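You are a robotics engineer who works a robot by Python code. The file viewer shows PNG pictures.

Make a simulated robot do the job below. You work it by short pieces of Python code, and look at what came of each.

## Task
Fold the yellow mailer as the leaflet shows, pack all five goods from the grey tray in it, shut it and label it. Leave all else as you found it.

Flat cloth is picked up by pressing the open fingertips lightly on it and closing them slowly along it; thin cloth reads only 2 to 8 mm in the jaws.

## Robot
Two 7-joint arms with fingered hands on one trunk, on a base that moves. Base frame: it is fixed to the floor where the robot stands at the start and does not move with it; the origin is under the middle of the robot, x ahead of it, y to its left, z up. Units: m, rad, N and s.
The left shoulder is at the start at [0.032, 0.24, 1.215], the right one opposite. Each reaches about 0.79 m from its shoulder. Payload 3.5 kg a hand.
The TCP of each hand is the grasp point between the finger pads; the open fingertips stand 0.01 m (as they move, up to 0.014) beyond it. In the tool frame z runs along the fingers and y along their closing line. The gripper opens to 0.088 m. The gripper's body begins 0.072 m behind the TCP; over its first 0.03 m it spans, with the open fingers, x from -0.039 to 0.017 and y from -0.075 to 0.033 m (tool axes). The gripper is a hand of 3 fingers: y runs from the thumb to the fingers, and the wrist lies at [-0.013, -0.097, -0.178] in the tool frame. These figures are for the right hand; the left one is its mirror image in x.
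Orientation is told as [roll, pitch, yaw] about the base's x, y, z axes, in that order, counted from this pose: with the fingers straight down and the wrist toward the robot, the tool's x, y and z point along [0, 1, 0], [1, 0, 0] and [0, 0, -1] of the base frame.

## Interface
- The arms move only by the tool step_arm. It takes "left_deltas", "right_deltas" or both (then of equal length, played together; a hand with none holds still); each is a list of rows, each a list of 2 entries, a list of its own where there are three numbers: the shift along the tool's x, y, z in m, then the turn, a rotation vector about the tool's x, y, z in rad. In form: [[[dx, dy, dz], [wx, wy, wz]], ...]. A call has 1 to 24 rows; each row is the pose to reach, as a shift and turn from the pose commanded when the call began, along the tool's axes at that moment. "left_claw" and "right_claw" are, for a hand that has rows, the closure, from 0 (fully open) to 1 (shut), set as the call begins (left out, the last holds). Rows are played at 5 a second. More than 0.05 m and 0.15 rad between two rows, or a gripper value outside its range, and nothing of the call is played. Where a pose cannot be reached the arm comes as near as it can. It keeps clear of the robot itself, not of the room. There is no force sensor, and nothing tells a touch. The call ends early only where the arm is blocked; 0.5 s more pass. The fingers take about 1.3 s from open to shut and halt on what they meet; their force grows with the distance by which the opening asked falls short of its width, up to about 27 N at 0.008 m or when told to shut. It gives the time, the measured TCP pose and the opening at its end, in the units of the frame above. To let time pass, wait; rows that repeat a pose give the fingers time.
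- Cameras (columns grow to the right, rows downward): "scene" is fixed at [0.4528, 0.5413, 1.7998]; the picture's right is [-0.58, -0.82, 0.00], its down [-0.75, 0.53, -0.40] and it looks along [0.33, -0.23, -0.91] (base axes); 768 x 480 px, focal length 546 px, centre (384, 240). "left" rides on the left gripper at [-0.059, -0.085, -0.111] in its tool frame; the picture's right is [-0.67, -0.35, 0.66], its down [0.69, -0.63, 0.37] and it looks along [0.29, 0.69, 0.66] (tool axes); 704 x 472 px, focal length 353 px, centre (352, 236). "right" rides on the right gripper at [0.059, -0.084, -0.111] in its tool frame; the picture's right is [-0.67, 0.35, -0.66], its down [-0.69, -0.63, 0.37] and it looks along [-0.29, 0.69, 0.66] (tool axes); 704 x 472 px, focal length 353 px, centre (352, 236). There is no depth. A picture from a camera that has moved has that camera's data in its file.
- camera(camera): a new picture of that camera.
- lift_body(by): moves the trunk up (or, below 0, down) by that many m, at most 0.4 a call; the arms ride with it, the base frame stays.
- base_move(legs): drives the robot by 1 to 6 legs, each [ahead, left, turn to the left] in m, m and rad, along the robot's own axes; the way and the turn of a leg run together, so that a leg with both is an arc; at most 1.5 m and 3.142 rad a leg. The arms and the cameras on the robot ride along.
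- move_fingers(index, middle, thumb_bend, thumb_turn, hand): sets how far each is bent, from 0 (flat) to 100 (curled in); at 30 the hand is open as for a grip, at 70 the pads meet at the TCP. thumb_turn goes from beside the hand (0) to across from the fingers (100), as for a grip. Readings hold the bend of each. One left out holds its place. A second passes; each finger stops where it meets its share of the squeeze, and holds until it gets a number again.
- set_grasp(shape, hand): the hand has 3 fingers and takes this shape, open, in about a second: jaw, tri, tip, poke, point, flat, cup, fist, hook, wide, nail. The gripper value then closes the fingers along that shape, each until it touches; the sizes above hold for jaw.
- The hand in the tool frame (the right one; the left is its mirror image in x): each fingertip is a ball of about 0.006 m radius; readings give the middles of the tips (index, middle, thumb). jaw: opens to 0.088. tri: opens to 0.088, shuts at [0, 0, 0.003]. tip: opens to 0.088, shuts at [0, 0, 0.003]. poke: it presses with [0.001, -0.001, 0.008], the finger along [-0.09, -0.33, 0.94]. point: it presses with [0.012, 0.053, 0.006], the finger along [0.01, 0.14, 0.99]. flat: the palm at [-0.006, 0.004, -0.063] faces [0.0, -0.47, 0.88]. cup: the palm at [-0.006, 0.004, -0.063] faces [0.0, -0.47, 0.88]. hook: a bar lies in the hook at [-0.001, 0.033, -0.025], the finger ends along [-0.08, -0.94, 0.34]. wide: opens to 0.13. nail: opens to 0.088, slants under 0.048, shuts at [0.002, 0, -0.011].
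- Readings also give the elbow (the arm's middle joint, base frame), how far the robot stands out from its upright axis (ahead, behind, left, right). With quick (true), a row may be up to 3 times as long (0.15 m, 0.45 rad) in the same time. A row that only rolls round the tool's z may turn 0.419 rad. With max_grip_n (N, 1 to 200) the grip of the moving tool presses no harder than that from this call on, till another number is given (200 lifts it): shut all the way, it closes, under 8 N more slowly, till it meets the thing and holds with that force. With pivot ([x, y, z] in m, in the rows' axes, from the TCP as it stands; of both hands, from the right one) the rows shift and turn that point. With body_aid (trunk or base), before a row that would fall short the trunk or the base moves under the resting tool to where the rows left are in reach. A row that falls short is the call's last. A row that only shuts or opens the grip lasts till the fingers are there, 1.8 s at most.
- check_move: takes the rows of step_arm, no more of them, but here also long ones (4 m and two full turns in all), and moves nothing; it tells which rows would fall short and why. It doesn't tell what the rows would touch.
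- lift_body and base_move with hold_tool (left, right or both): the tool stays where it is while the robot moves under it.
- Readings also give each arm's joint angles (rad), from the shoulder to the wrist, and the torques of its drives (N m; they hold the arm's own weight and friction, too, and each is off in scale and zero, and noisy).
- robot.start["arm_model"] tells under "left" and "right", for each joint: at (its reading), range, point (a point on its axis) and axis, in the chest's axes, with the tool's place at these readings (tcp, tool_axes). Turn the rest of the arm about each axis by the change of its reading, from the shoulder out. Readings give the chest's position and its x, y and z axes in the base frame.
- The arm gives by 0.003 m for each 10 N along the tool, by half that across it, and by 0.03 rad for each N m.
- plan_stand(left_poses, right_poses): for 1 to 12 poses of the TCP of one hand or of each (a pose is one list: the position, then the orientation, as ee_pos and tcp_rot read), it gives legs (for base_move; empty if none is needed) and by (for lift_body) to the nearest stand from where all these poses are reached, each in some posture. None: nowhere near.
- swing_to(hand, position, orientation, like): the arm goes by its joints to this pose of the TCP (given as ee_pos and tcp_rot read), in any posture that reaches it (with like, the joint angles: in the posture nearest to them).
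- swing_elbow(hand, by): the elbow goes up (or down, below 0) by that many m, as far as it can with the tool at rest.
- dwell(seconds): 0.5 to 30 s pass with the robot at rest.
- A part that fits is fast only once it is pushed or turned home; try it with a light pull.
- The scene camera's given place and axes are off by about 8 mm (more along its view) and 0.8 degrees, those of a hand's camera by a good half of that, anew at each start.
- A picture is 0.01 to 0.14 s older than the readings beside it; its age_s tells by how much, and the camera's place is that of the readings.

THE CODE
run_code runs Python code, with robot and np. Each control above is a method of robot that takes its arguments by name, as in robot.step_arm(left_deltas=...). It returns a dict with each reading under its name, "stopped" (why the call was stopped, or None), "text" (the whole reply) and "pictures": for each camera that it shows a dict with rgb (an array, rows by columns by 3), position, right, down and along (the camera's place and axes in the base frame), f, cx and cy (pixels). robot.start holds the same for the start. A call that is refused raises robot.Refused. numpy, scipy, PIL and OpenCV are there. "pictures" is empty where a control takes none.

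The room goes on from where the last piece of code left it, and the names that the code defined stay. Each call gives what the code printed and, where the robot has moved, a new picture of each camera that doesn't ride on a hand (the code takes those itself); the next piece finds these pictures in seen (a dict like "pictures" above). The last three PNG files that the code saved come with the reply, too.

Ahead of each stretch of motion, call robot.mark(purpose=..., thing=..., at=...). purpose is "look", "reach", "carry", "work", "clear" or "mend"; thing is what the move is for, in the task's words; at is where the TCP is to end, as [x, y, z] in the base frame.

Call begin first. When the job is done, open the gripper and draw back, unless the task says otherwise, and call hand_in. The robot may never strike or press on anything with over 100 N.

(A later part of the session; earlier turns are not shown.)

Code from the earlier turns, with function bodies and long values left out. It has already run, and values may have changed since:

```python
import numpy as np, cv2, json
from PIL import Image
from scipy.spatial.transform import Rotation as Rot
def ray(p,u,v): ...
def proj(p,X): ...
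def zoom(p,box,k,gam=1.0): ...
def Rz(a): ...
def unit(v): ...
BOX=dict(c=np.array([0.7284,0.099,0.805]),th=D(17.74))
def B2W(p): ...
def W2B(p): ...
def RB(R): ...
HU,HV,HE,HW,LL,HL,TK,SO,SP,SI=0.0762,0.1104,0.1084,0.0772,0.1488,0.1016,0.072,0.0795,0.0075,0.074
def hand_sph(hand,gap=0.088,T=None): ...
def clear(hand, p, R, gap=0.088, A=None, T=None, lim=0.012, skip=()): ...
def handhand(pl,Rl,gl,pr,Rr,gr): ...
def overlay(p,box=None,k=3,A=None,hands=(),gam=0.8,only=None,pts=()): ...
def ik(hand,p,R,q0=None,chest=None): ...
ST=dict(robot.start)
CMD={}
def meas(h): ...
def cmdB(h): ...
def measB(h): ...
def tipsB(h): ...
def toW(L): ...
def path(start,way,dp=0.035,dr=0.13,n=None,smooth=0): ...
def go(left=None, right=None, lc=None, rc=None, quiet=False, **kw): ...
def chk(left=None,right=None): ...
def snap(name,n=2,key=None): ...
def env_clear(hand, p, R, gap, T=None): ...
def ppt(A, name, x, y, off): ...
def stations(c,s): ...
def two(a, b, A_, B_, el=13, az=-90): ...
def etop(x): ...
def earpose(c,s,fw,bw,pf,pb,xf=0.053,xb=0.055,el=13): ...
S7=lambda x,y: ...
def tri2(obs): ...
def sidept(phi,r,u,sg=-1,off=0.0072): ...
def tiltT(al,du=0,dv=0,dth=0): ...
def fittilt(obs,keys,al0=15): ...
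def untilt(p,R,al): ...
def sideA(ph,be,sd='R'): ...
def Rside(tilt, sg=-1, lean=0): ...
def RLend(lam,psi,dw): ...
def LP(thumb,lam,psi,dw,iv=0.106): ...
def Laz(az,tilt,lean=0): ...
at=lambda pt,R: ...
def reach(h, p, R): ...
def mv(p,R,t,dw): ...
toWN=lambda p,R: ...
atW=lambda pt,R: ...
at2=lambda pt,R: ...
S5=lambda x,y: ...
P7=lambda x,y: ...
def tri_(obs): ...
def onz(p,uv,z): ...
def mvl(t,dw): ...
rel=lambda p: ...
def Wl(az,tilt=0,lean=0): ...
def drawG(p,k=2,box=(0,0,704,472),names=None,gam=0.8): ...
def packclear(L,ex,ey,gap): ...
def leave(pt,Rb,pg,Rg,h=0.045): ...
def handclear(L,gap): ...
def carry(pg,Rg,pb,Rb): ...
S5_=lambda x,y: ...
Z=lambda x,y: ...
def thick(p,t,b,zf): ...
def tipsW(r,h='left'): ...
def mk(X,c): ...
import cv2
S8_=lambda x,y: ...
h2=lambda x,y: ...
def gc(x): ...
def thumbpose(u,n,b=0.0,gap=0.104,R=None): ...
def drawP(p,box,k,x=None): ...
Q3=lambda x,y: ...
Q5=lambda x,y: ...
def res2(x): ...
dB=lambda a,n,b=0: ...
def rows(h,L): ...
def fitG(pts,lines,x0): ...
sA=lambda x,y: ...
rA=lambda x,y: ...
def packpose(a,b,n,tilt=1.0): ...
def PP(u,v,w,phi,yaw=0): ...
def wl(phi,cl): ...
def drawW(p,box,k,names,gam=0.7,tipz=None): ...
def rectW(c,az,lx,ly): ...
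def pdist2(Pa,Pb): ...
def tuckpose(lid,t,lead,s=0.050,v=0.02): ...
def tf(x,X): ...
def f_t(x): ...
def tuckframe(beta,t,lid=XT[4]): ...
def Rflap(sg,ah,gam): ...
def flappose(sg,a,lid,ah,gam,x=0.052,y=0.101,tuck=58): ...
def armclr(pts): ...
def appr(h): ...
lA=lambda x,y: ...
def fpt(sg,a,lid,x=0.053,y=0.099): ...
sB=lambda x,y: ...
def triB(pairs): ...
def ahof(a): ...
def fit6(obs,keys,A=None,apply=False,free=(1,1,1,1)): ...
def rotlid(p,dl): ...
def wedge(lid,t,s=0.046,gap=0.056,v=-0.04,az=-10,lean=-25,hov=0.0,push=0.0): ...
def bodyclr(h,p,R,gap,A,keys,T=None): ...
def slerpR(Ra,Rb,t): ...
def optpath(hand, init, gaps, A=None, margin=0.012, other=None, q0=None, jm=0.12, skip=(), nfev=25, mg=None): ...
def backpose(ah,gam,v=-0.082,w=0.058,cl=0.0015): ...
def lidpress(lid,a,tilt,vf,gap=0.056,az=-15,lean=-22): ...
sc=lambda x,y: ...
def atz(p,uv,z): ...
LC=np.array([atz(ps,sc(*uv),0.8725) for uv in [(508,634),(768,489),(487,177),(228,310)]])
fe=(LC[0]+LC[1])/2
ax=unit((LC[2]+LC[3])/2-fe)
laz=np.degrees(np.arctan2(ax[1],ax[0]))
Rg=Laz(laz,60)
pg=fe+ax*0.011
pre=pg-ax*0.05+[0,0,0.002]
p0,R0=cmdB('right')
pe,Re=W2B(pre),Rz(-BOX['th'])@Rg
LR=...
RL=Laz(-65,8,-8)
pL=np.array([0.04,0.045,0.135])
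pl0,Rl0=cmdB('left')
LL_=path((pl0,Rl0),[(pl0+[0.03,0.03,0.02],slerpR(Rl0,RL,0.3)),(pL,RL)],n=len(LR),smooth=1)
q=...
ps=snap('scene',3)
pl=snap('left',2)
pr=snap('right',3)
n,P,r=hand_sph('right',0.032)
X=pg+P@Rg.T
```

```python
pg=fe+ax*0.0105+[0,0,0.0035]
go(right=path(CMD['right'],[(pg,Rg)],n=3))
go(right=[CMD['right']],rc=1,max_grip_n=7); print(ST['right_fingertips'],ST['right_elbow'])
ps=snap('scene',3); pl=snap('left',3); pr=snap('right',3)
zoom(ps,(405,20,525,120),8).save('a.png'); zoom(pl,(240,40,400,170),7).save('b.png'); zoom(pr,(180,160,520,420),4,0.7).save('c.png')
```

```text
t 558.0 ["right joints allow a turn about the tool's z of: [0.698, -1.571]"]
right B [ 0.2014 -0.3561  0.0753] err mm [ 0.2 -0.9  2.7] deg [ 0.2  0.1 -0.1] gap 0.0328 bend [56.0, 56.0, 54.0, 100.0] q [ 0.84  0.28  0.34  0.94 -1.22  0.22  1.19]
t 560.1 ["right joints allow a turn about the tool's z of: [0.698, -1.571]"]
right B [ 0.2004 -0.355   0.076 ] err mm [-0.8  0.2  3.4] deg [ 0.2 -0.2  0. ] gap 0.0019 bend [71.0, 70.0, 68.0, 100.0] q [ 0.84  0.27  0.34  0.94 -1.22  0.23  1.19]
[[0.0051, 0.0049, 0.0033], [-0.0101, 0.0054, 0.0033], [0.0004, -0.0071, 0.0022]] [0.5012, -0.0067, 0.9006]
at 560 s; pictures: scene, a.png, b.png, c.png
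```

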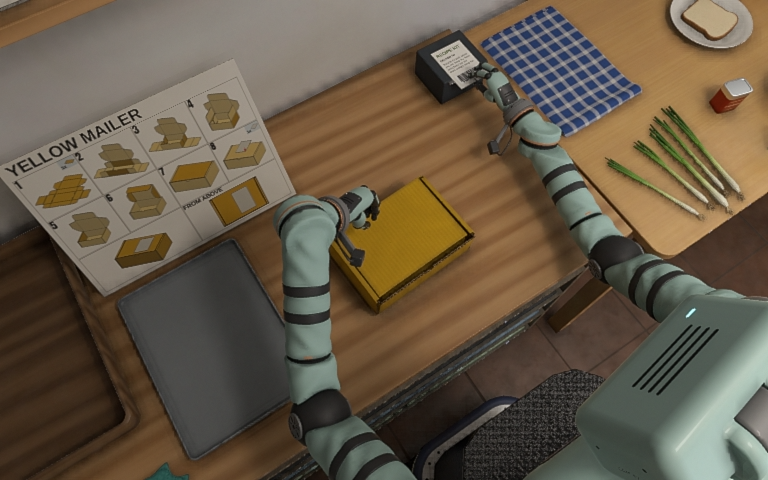

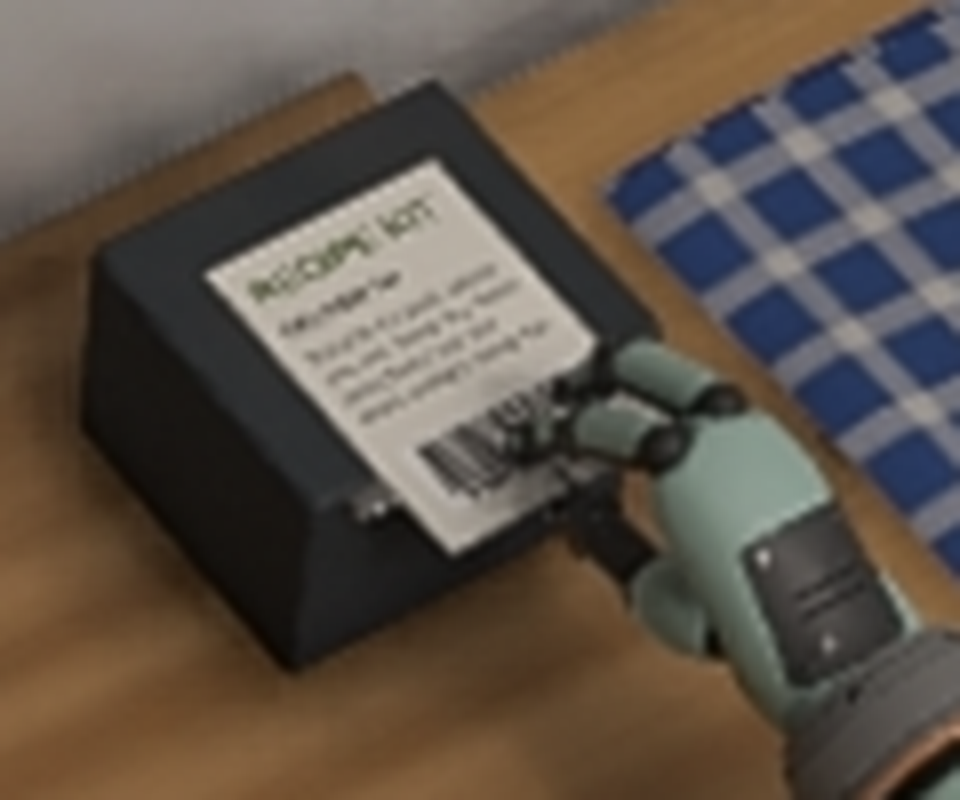

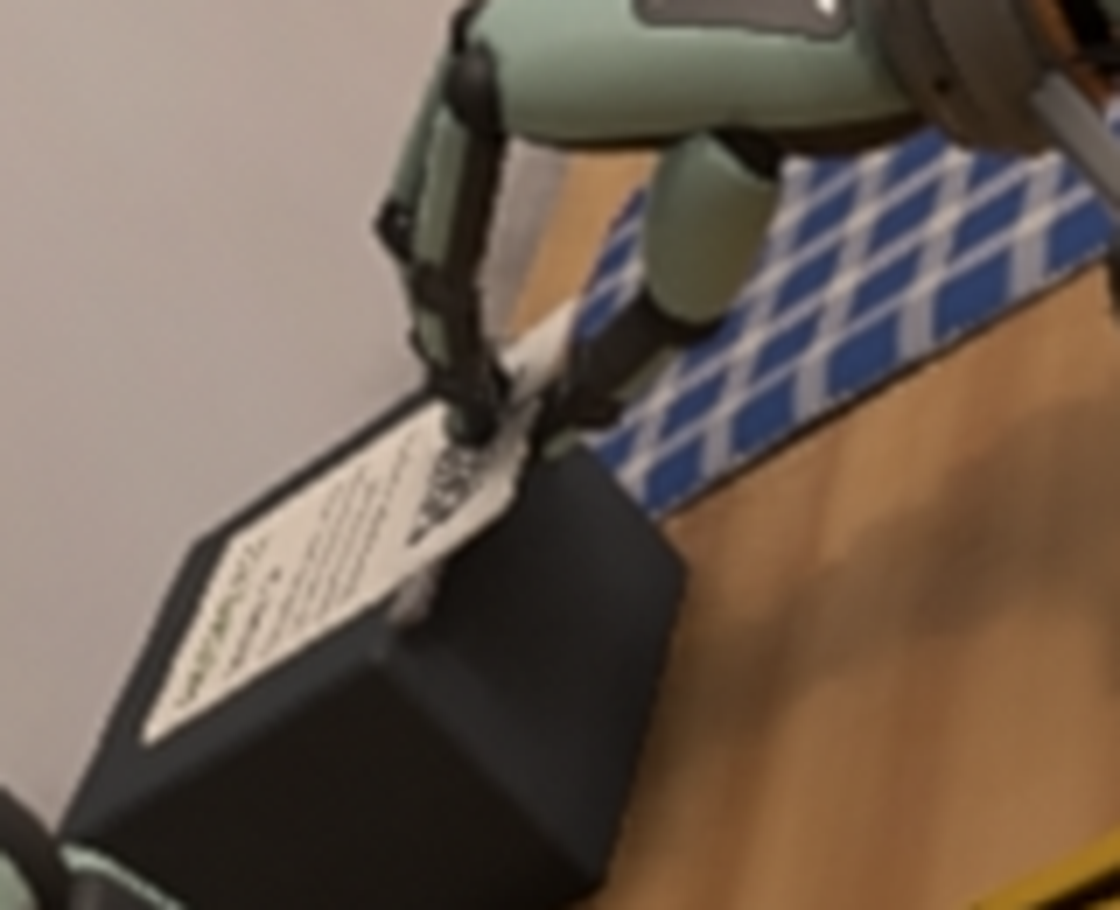

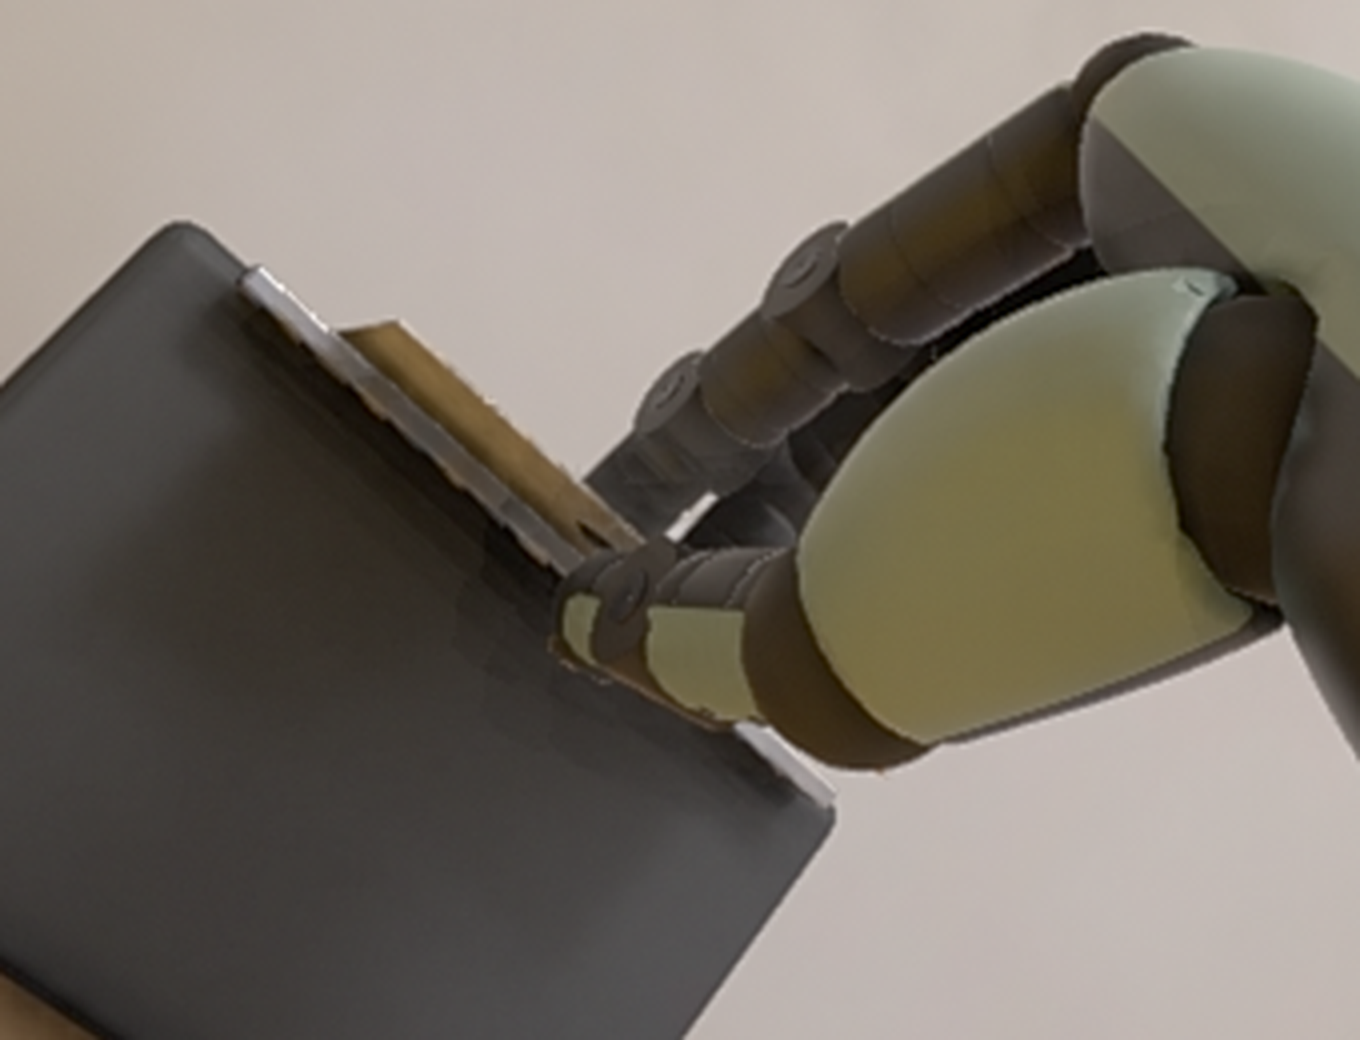

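```python
robot.mark(purpose='carry',thing='label',at=B2W(np.array([-0.043,-0.019,0.095])).tolist())
p0,R0=CMD['right']
go(right=[(p0-ax*0.002+[0,0,0.004],R0),(p0-ax*0.006+[0,0,0.009],R0),(p0-ax*0.011+[0,0,0.015],R0)],max_grip_n=14); print(ST['right_fingertips'])
ps=snap('scene',3); pl=snap('left',3); pr=snap('right',3)
zoom(ps,(405,20,525,120),8).save('a.png'); zoom(pl,(240,40,400,170),7).save('b.png'); zoom(pr,(180,160,520,420),4,0.7).save('c.png')
```

```text
t 561.2 ["right joints allow a turn about the tool's z of: [2.967, -5.061]"]
right B [ 0.1905 -0.3554  0.0891] err mm [ 0.3 -1.1  1.5] deg [ 0.2  0.1 -0.1] gap 0.0 bend [71.0, 71.0, 69.0, 100.0] q [ 0.77  0.37  0.14  1.06 -1.28  0.08  1.52]
[[0.0052, 0.003, 0.0013], [-0.0089, 0.0015, 0.003], [0.0007, -0.005, 0.0009]]
at 561 s; pictures: scene, a.png, b.png, c.png
```

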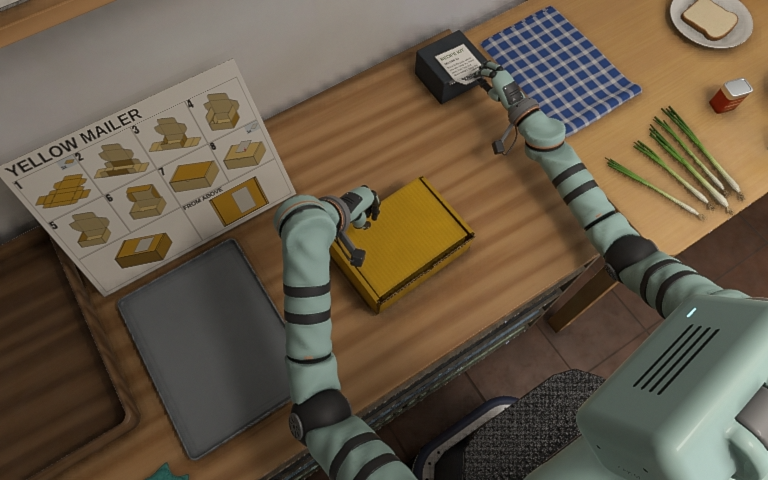

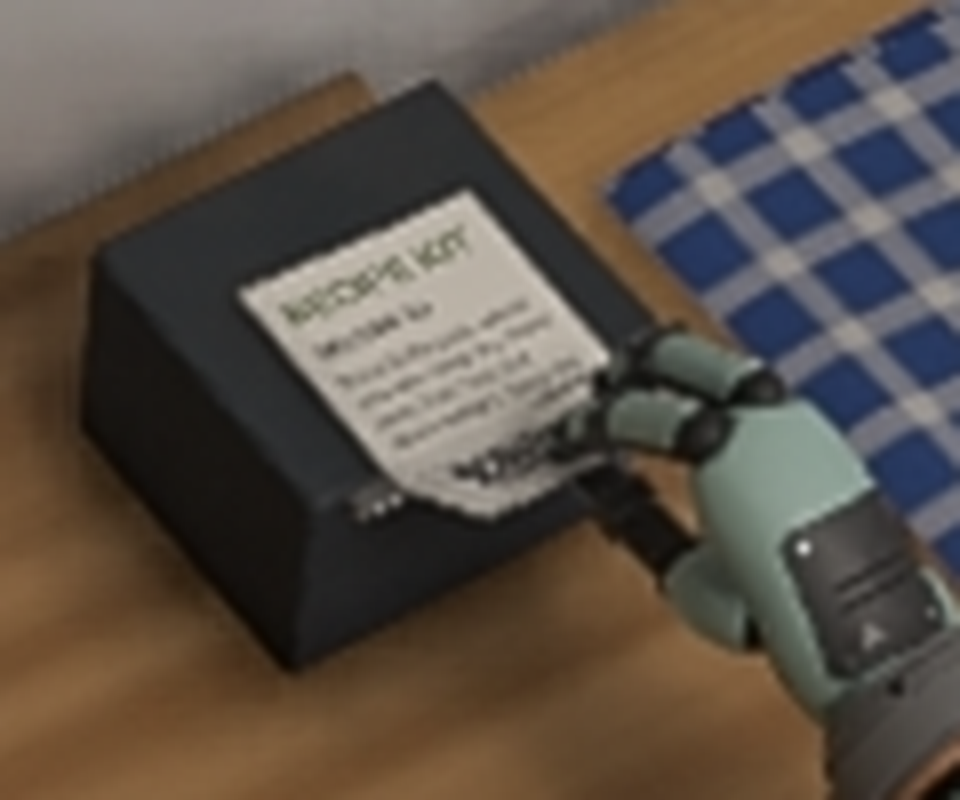

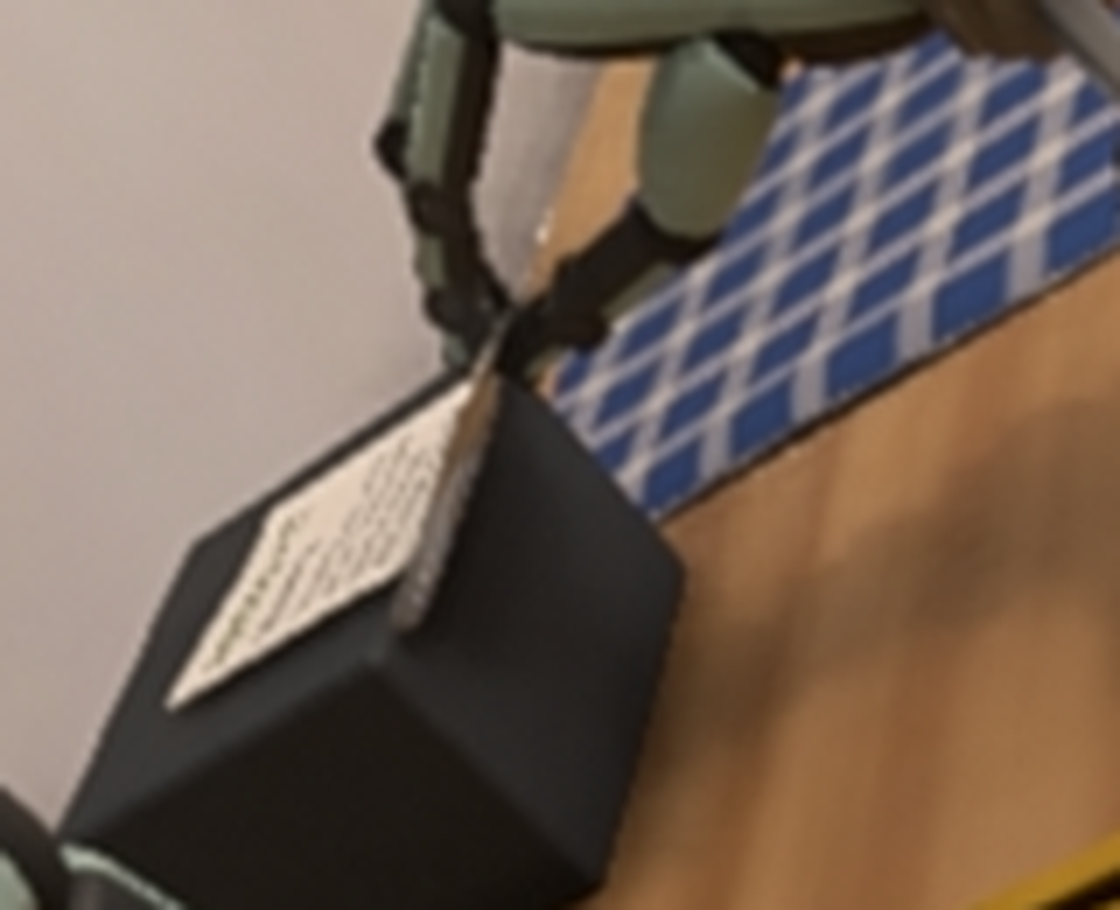

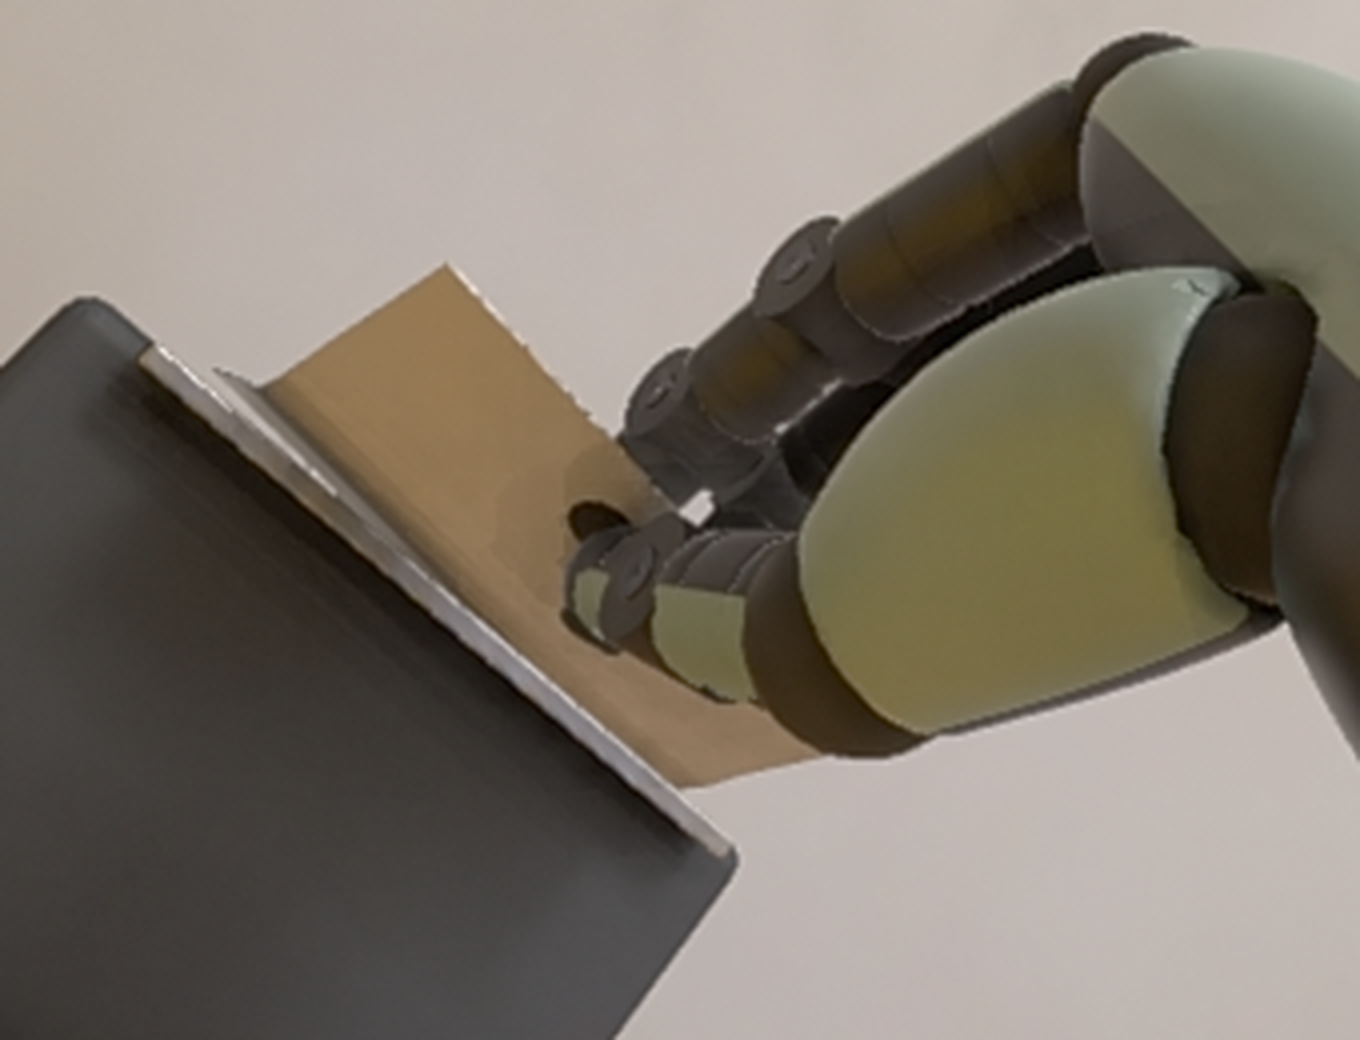

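```python
p0,R0=CMD['right']
Rh=RB(Laz(0,74)); ph=B2W(np.array([-0.035,-0.04,0.198]))
way=[(p0-ax*0.02+[0,0,0.04],slerpR(R0,Rh,0.25)),(p0-ax*0.06+[0,0.02,0.085],slerpR(R0,Rh,0.55)),(np.array([0.82,0.08,1.0]),slerpR(R0,Rh,0.85)),(ph,Rh)]
LR=path((p0,R0),way,dp=0.03,dr=0.1,smooth=2); print(len(LR))
q=ST['right_joint angles']
for tl in (60,68):
    pf,Rf=B2W(np.array([-0.04,-0.019,0.094])),RB(Laz(0,tl))
    LD=path((ph,Rh),[(pf,Rf)],n=5)
    print(tl,chk(right=LR+LD),env_clear('right',pf,Rf,0.0),clear('right',W2B(pf),Laz(0,tl),0.0))
for p,R in LR+LD:
    q,e,pts=ik('right',p,R,q0=q); print(p,np.round(q,2),round(e,4),pts[3],pts[5],handhand(*meas('left'),0.004,p,R,0.0))
```

```text
15
60 every row is in reach
right fingertips at the last pose, as now bent (base frame): [[0.737, 0.259, 0.899], [0.737, 0.244, 0.898], [0.732, 0.254, 0.893]] {} {'front': ('thu', 5), 'lid': ('thu', 7), 'tuck': ('thu', 6)}
68 every row is in reach
right fingertips at the last pose, as now bent (base frame): [[0.736, 0.259, 0.9], [0.737, 0.244, 0.899], [0.733, 0.254, 0.893]] {} {'front': ('thu', 0), 'lid': ('thu', 4), 'tuck': ('thu', 3)}
[ 0.9597 -0.0723  0.9163] [ 0.72  0.47  0.01  1.19 -1.15 -0.03  1.61] 0.0 [ 0.4708 -0.0596  0.8926] [ 0.7568 -0.0765  0.913 ] ('idx', 'cam', 286)
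[ 0.9439 -0.0665  0.9396] [ 0.67  0.57 -0.1   1.32 -0.99 -0.14  1.63] 0.0 [ 0.4561 -0.085   0.8967] [ 0.7414 -0.0735  0.9288] ('idx', 'cam', 278)
[ 0.9266 -0.0561  0.9591] [ 0.63  0.63 -0.15  1.45 -0.88 -0.23  1.63] 0.0 [ 0.4428 -0.1006  0.8982] [ 0.7247 -0.0654  0.9415] ('idx', 'cam', 268)
[ 0.9089 -0.0402  0.9729] [ 0.59  0.65 -0.18  1.57 -0.81 -0.31  1.61] 0.0 [ 0.4312 -0.1087  0.8966] [ 0.7076 -0.0515  0.9498] ('idx', 'cam', 255)
[ 0.8916 -0.0195  0.9811] [ 0.56  0.67 -0.21  1.68 -0.73 -0.41  1.58] 0.0 [ 0.4219 -0.1125  0.8939] [ 0.6906 -0.0317  0.9553] ('idx', 'cam', 238)
[0.8745 0.0038 0.9861] [ 0.53  0.65 -0.24  1.77 -0.69 -0.49  1.55] 0.0 [ 0.4142 -0.1101  0.8877] [ 0.6739 -0.0094  0.9577] ('idx', 'cam', 222)
[0.8574 0.0277 0.9905] [ 0.5   0.63 -0.27  1.86 -0.67 -0.56  1.52] 0.0 [ 0.4077 -0.1047  0.8803] [0.6573 0.0136 0.9594] ('idx', 'cam', 207)
[0.8405 0.0517 0.9946] [ 0.48  0.6  -0.3   1.94 -0.66 -0.62  1.49] 0.0 [ 0.4024 -0.0969  0.8724] [0.6409 0.0366 0.9609] ('idx', 'cam', 195)
[0.8243 0.0761 0.9979] [ 0.47  0.56 -0.33  2.01 -0.67 -0.68  1.47] 0.0 [ 0.3982 -0.0863  0.8639] [0.6253 0.0601 0.9615] ('idx', 'cam', 185)
[0.8092 0.1014 0.9997] [ 0.46  0.51 -0.38  2.06 -0.68 -0.74  1.44] 0.0 [ 0.3954 -0.0731  0.8554] [0.6105 0.0849 0.9618] ('idx', 'cam', 177)
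[0.795  0.1274 1.0004] [ 0.45  0.46 -0.43  2.1  -0.71 -0.79  1.41] 0.0 [ 0.3932 -0.0574  0.847 ] [0.5965 0.1104 0.9612] ('idx', 'idxT', 159)
[0.781  0.1535 1.0007] [ 0.44  0.4  -0.48  2.13 -0.75 -0.84  1.39] 0.0 [ 0.3909 -0.04    0.8392] [0.5829 0.1361 0.9603] ('idx', 'idxT', 136)
[0.7672 0.1797 1.0009] [ 0.44  0.34 -0.54  2.14 -0.8  -0.88  1.37] 0.0 [ 0.3884 -0.0217  0.8323] [0.5693 0.1619 0.9593] ('idx', 'idxT', 115)
[0.7533 0.2059 1.0012] [ 0.43  0.28 -0.61  2.15 -0.85 -0.92  1.36] 0.0 [ 0.3856 -0.0027  0.8265] [0.5557 0.1876 0.9583] ('idx', 'idxT', 99)
[0.7394 0.2321 1.0014] [ 0.43  0.22 -0.67  2.14 -0.91 -0.96  1.36] 0.0 [0.3826 0.0164 0.8221] [0.5422 0.2134 0.9573] ('idx', 'idxT', 88)
[0.7383 0.2363 0.9806] [ 0.4   0.22 -0.69  2.11 -0.97 -0.95  1.41] 0.0 [0.3739 0.0171 0.8194] [0.5402 0.2175 0.9406] ('idx', 'idxT', 84)
[0.7371 0.2405 0.9598] [ 0.38  0.21 -0.71  2.07 -1.01 -0.95  1.47] 0.0 [0.3661 0.018  0.8171] [0.5383 0.2217 0.924 ] ('idx', 'idxT', 81)
[0.736  0.2446 0.939 ] [ 0.36  0.21 -0.73  2.03 -1.06 -0.95  1.52] 0.0 [0.3594 0.0191 0.8153] [0.5364 0.2258 0.9074] ('idx', 'idxT', 81)
[0.7349 0.2488 0.9182] [ 0.34  0.2  -0.75  1.98 -1.11 -0.95  1.58] 0.0 [0.3537 0.0205 0.8138] [0.5347 0.23   0.8907] ('idxT', 'idxT', 80)
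[0.7337 0.253  0.8974] [ 0.33  0.2  -0.76  1.93 -1.15 -0.95  1.64] 0.0 [0.3489 0.0223 0.8126] [0.533  0.2341 0.8741] ('idxT', 'idxT', 84)
at 561 s; pictures: scene
```

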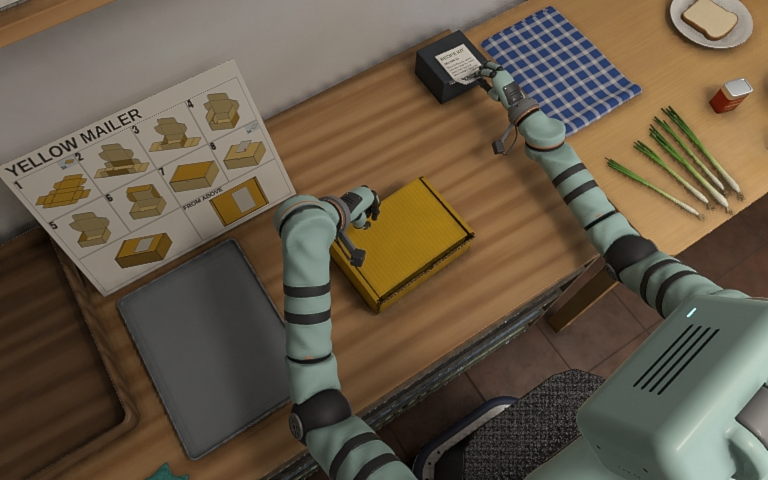

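```python
go(right=LR,max_grip_n=10); print(ST['right_fingertips'],ST['right_elbow'])
ps=snap('scene',3); pl=snap('left',3); pr=snap('right',3)
zoom(ps,(320,130,520,330),5).save('a.png'); zoom(pl,(0,0,704,472),2).save('b.png'); zoom(pr,(0,0,704,472),2,0.8).save('c.png')
```

```text
t 565.2 ["right joints allow a turn about the tool's z of: [0.524, -4.363]"]
right B [-0.0337 -0.0393  0.1969] err mm [ 1.3  0.8 -1.1] deg [-0.   0.3 -0.1] gap 0.0 bend [71.0, 71.0, 69.0, 100.0] q [ 0.47  0.26 -0.71  2.15 -0.87 -1.04  1.4 ]
[[0.0055, 0.0037, 0.0014], [-0.0089, 0.0015, 0.003], [0.0008, -0.0064, 0.0021]] [0.3934, 0.0031, 0.826]
at 565 s; pictures: scene, a.png, b.png, c.png
```

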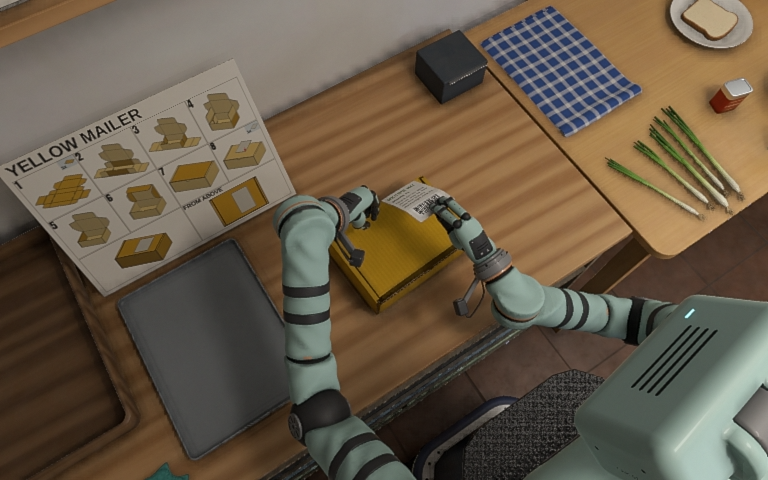

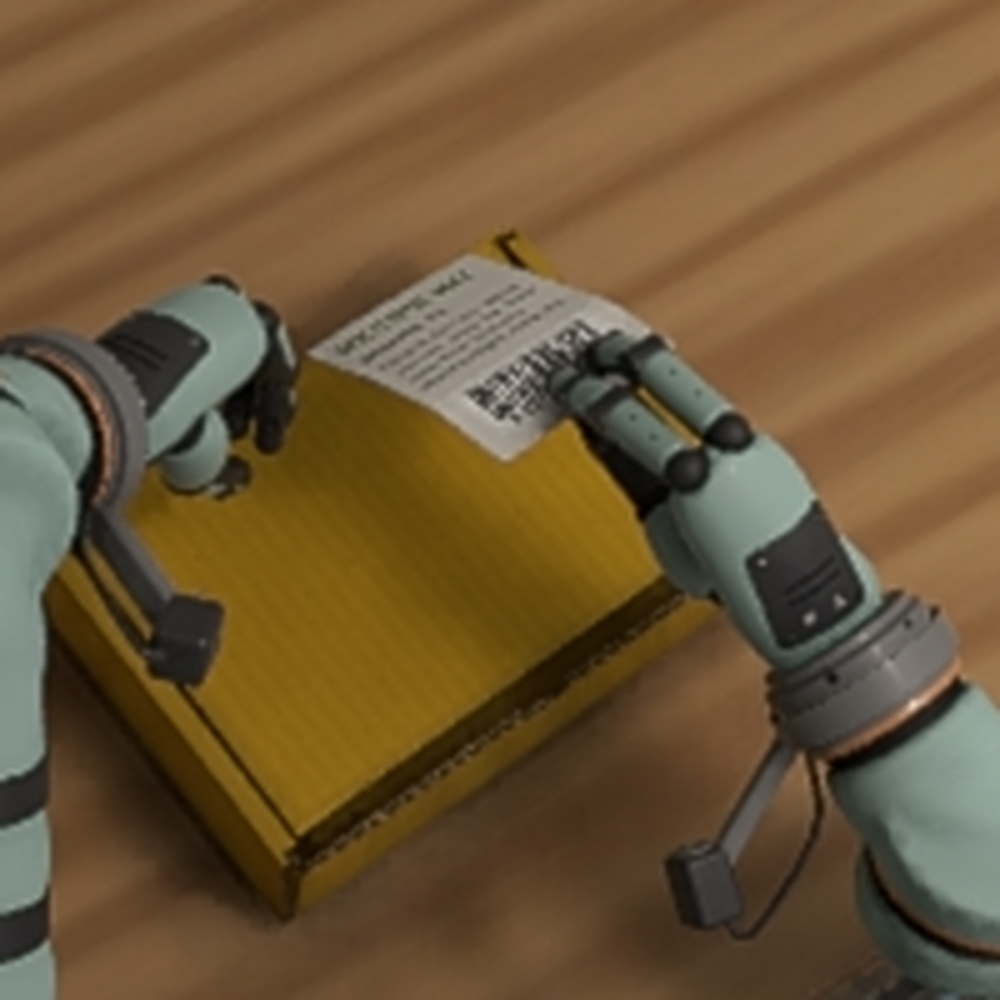

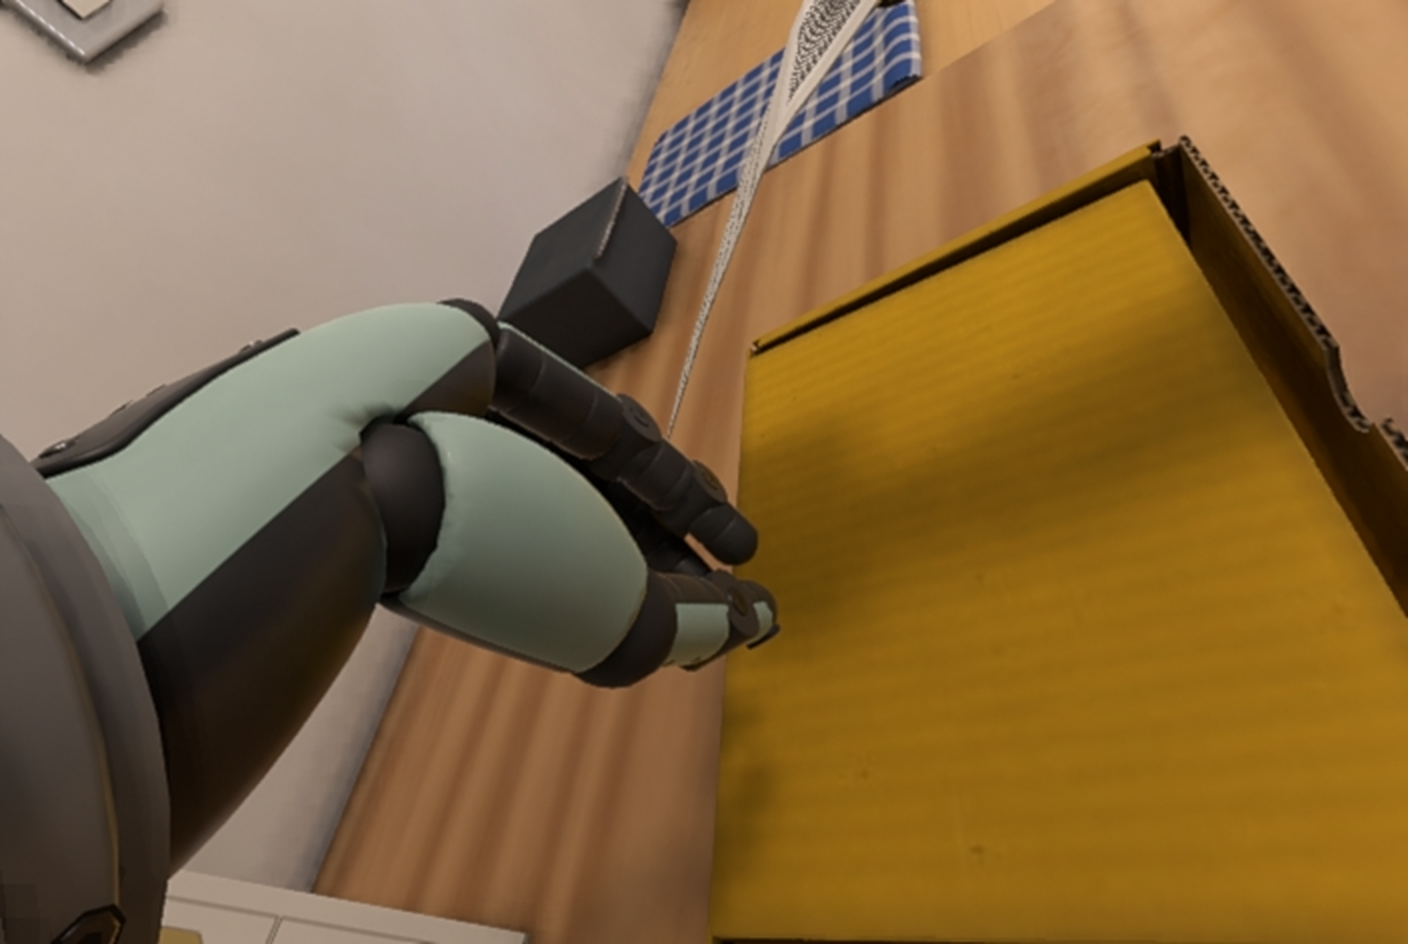

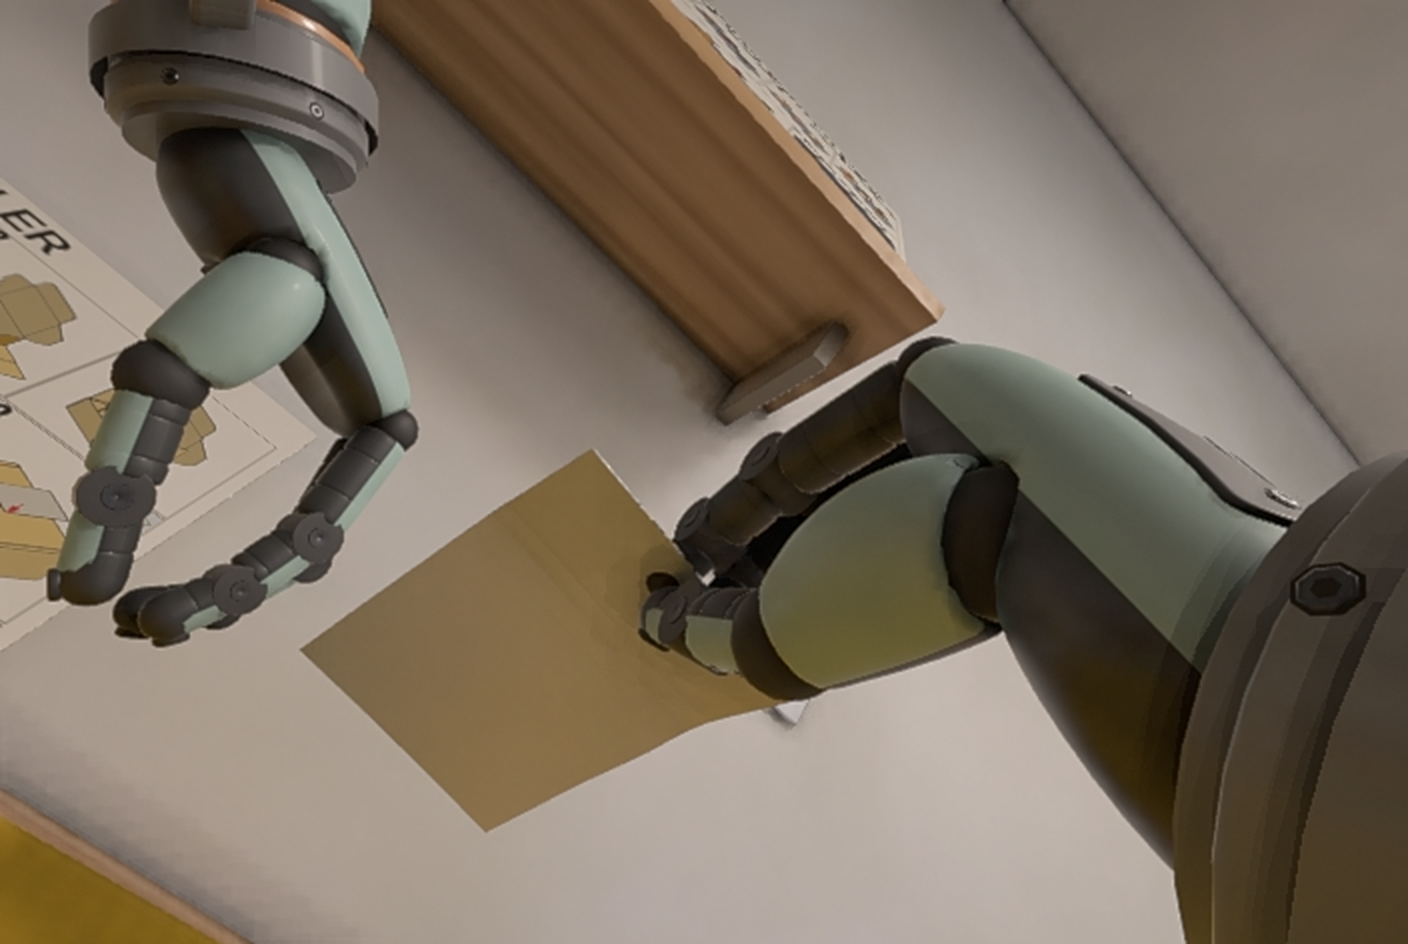

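```python
s5=lambda x,y:(320+x/5,130+y/5)
def tri2(pairs):
    X=triB(pairs); W=B2W(X); return X,[np.round(proj(p,W)-uv,1) for p,uv in pairs]
C={}
for nm,a,b in (('farL',(308,355),(300,650)),('farR',(470,253),(486,832)),('nearL',(502,462),(594,449)),('bendL',(432,411),(497,507)),('bendR',(597,294),(700,724))):
    C[nm],e=tri2([(ps,s5(*a)),(pr,h2(*b))]); print(nm,C[nm],e)
print('w',np.linalg.norm(C['farL']-C['farR']),'l',np.linalg.norm(C['farL']-C['bendL']),np.linalg.norm(C['nearL']-C['bendL']))
d=C['farL']-C['farR']; print('far edge yaw',np.degrees(np.arctan2(-d[0],d[1])),'roll',np.degrees(np.arctan2(d[2],d[1]))); d=C['farL']-C['nearL']; print('side yaw',np.degrees(np.arctan2(d[1],d[0])))
print(measB('right')[0],tipsB('right'))
obs=[(ps,'lid',(LL,HL),s5(299,836)),(ps,'back',(.0772,-.1084),s5(510,234)),(ps,'front',(.0772,.1084),s5(289,857)),(ps,'front',(0,.1084),s5(287,912)),
(pl,'lid',(LL,-HL),h2(1144,186)),(pl,'front',(.0772,-.1084),h2(1181,140)),(pl,'back',(.0772,-.1084),h2(754,351))]
x=fit6(obs,['lid','front'],free=(1,1,1,0))
```

```text
farL [0.0512 0.0075 0.1469] [array([-0.1,  0.1]), array([0.5, 0.2])]
farR [ 0.0532 -0.0675  0.1371] [array([-0.6,  0.2]), array([1.8, 0.7])]
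nearL [-0.0432 -0.0009  0.2046] [array([ 0.1, -0.1]), array([-0.6, -0.3])]
bendL [-0.0103  0.0017  0.1928] [array([ 0.1, -0.1]), array([-0.4, -0.2])]
bendR [-0.007  -0.0739  0.1858] [array([ 0.3, -0. ]), array([-1. , -0.4])]
w 0.07565846905425469 l 0.07689063215873979 0.03509994450422395
far edge yaw 1.5604201520524688 roll 7.446401317639926
side yaw 5.1166339601453705
[-0.0337 -0.0393  0.1969] [[-0.0313 -0.0338  0.2001]
 [-0.0304 -0.0482  0.1975]
 [-0.0334 -0.0385  0.1902]]
{'lid': 93.3, 'front': 85.6, 'du': 0.2, 'dv': -1.3, 'dth': -1.4, 'tilt': 0.0} res [-0.7 -3.1  0.  -0.3  2.7  0.4  1.4 -1.1  0.6  0.1  0.1  3.9  0.9  0.8]
at 565 s; pictures: none, as the robot has not moved
```

```python
def drawpoly(p,box,k,polys,gam=0.8):
    im=np.array(zoom(p,box,k,gam))
    for X,col in polys:
        X=B2W(np.array(X))
        for i in range(len(X)):
            sg=np.linspace(X[i],X[(i+1)%len(X)],12); sg=sg[(sg-p['position'])@p['along']>0.02]
            if len(sg)>1: cv2.polylines(im,[np.int32(((proj(p,sg)-box[:2])*k-.5)*16)],False,col,1,cv2.LINE_AA,4)
    return Image.fromarray(im)
x=fit6(obs,['lid','front'],free=(1,1,1,0),apply=True); print(BOX)
def lidtop(y,v): return ppt(None,'lid',y,v,1e-6)
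LID=[lidtop(0,HL),lidtop(LL,HL),lidtop(LL,-HL),lidtop(0,-HL)]
TG=[lidtop(0.075-0.056,0.0187),lidtop(0.075+0.056,0.0187),lidtop(0.075+0.056,-0.0573),lidtop(0.075-0.056,-0.0573)]
drawpoly(ps,(320,165,490,320),7,[(LID,(0,80,255)),(TG,(255,0,0))]).save('a.png'); drawpoly(pl,(330,50,704,472),2.6,[(LID,(0,80,255)),(TG,(255,0,0))]).save('b.png')
```

```text
{'lid': 93.3, 'front': 85.6, 'du': 0.2, 'dv': -1.3, 'dth': -1.4, 'tilt': 0.0} res [-0.7 -3.1  0.  -0.3  2.7  0.4  1.4 -1.1  0.6  0.1  0.1  3.9  0.9  0.8]
{'c': array([0.7734, 0.2719, 0.8034]), 'th': np.float64(0.006309899334022311)}
at 565 s; pictures: a.png, b.png
```

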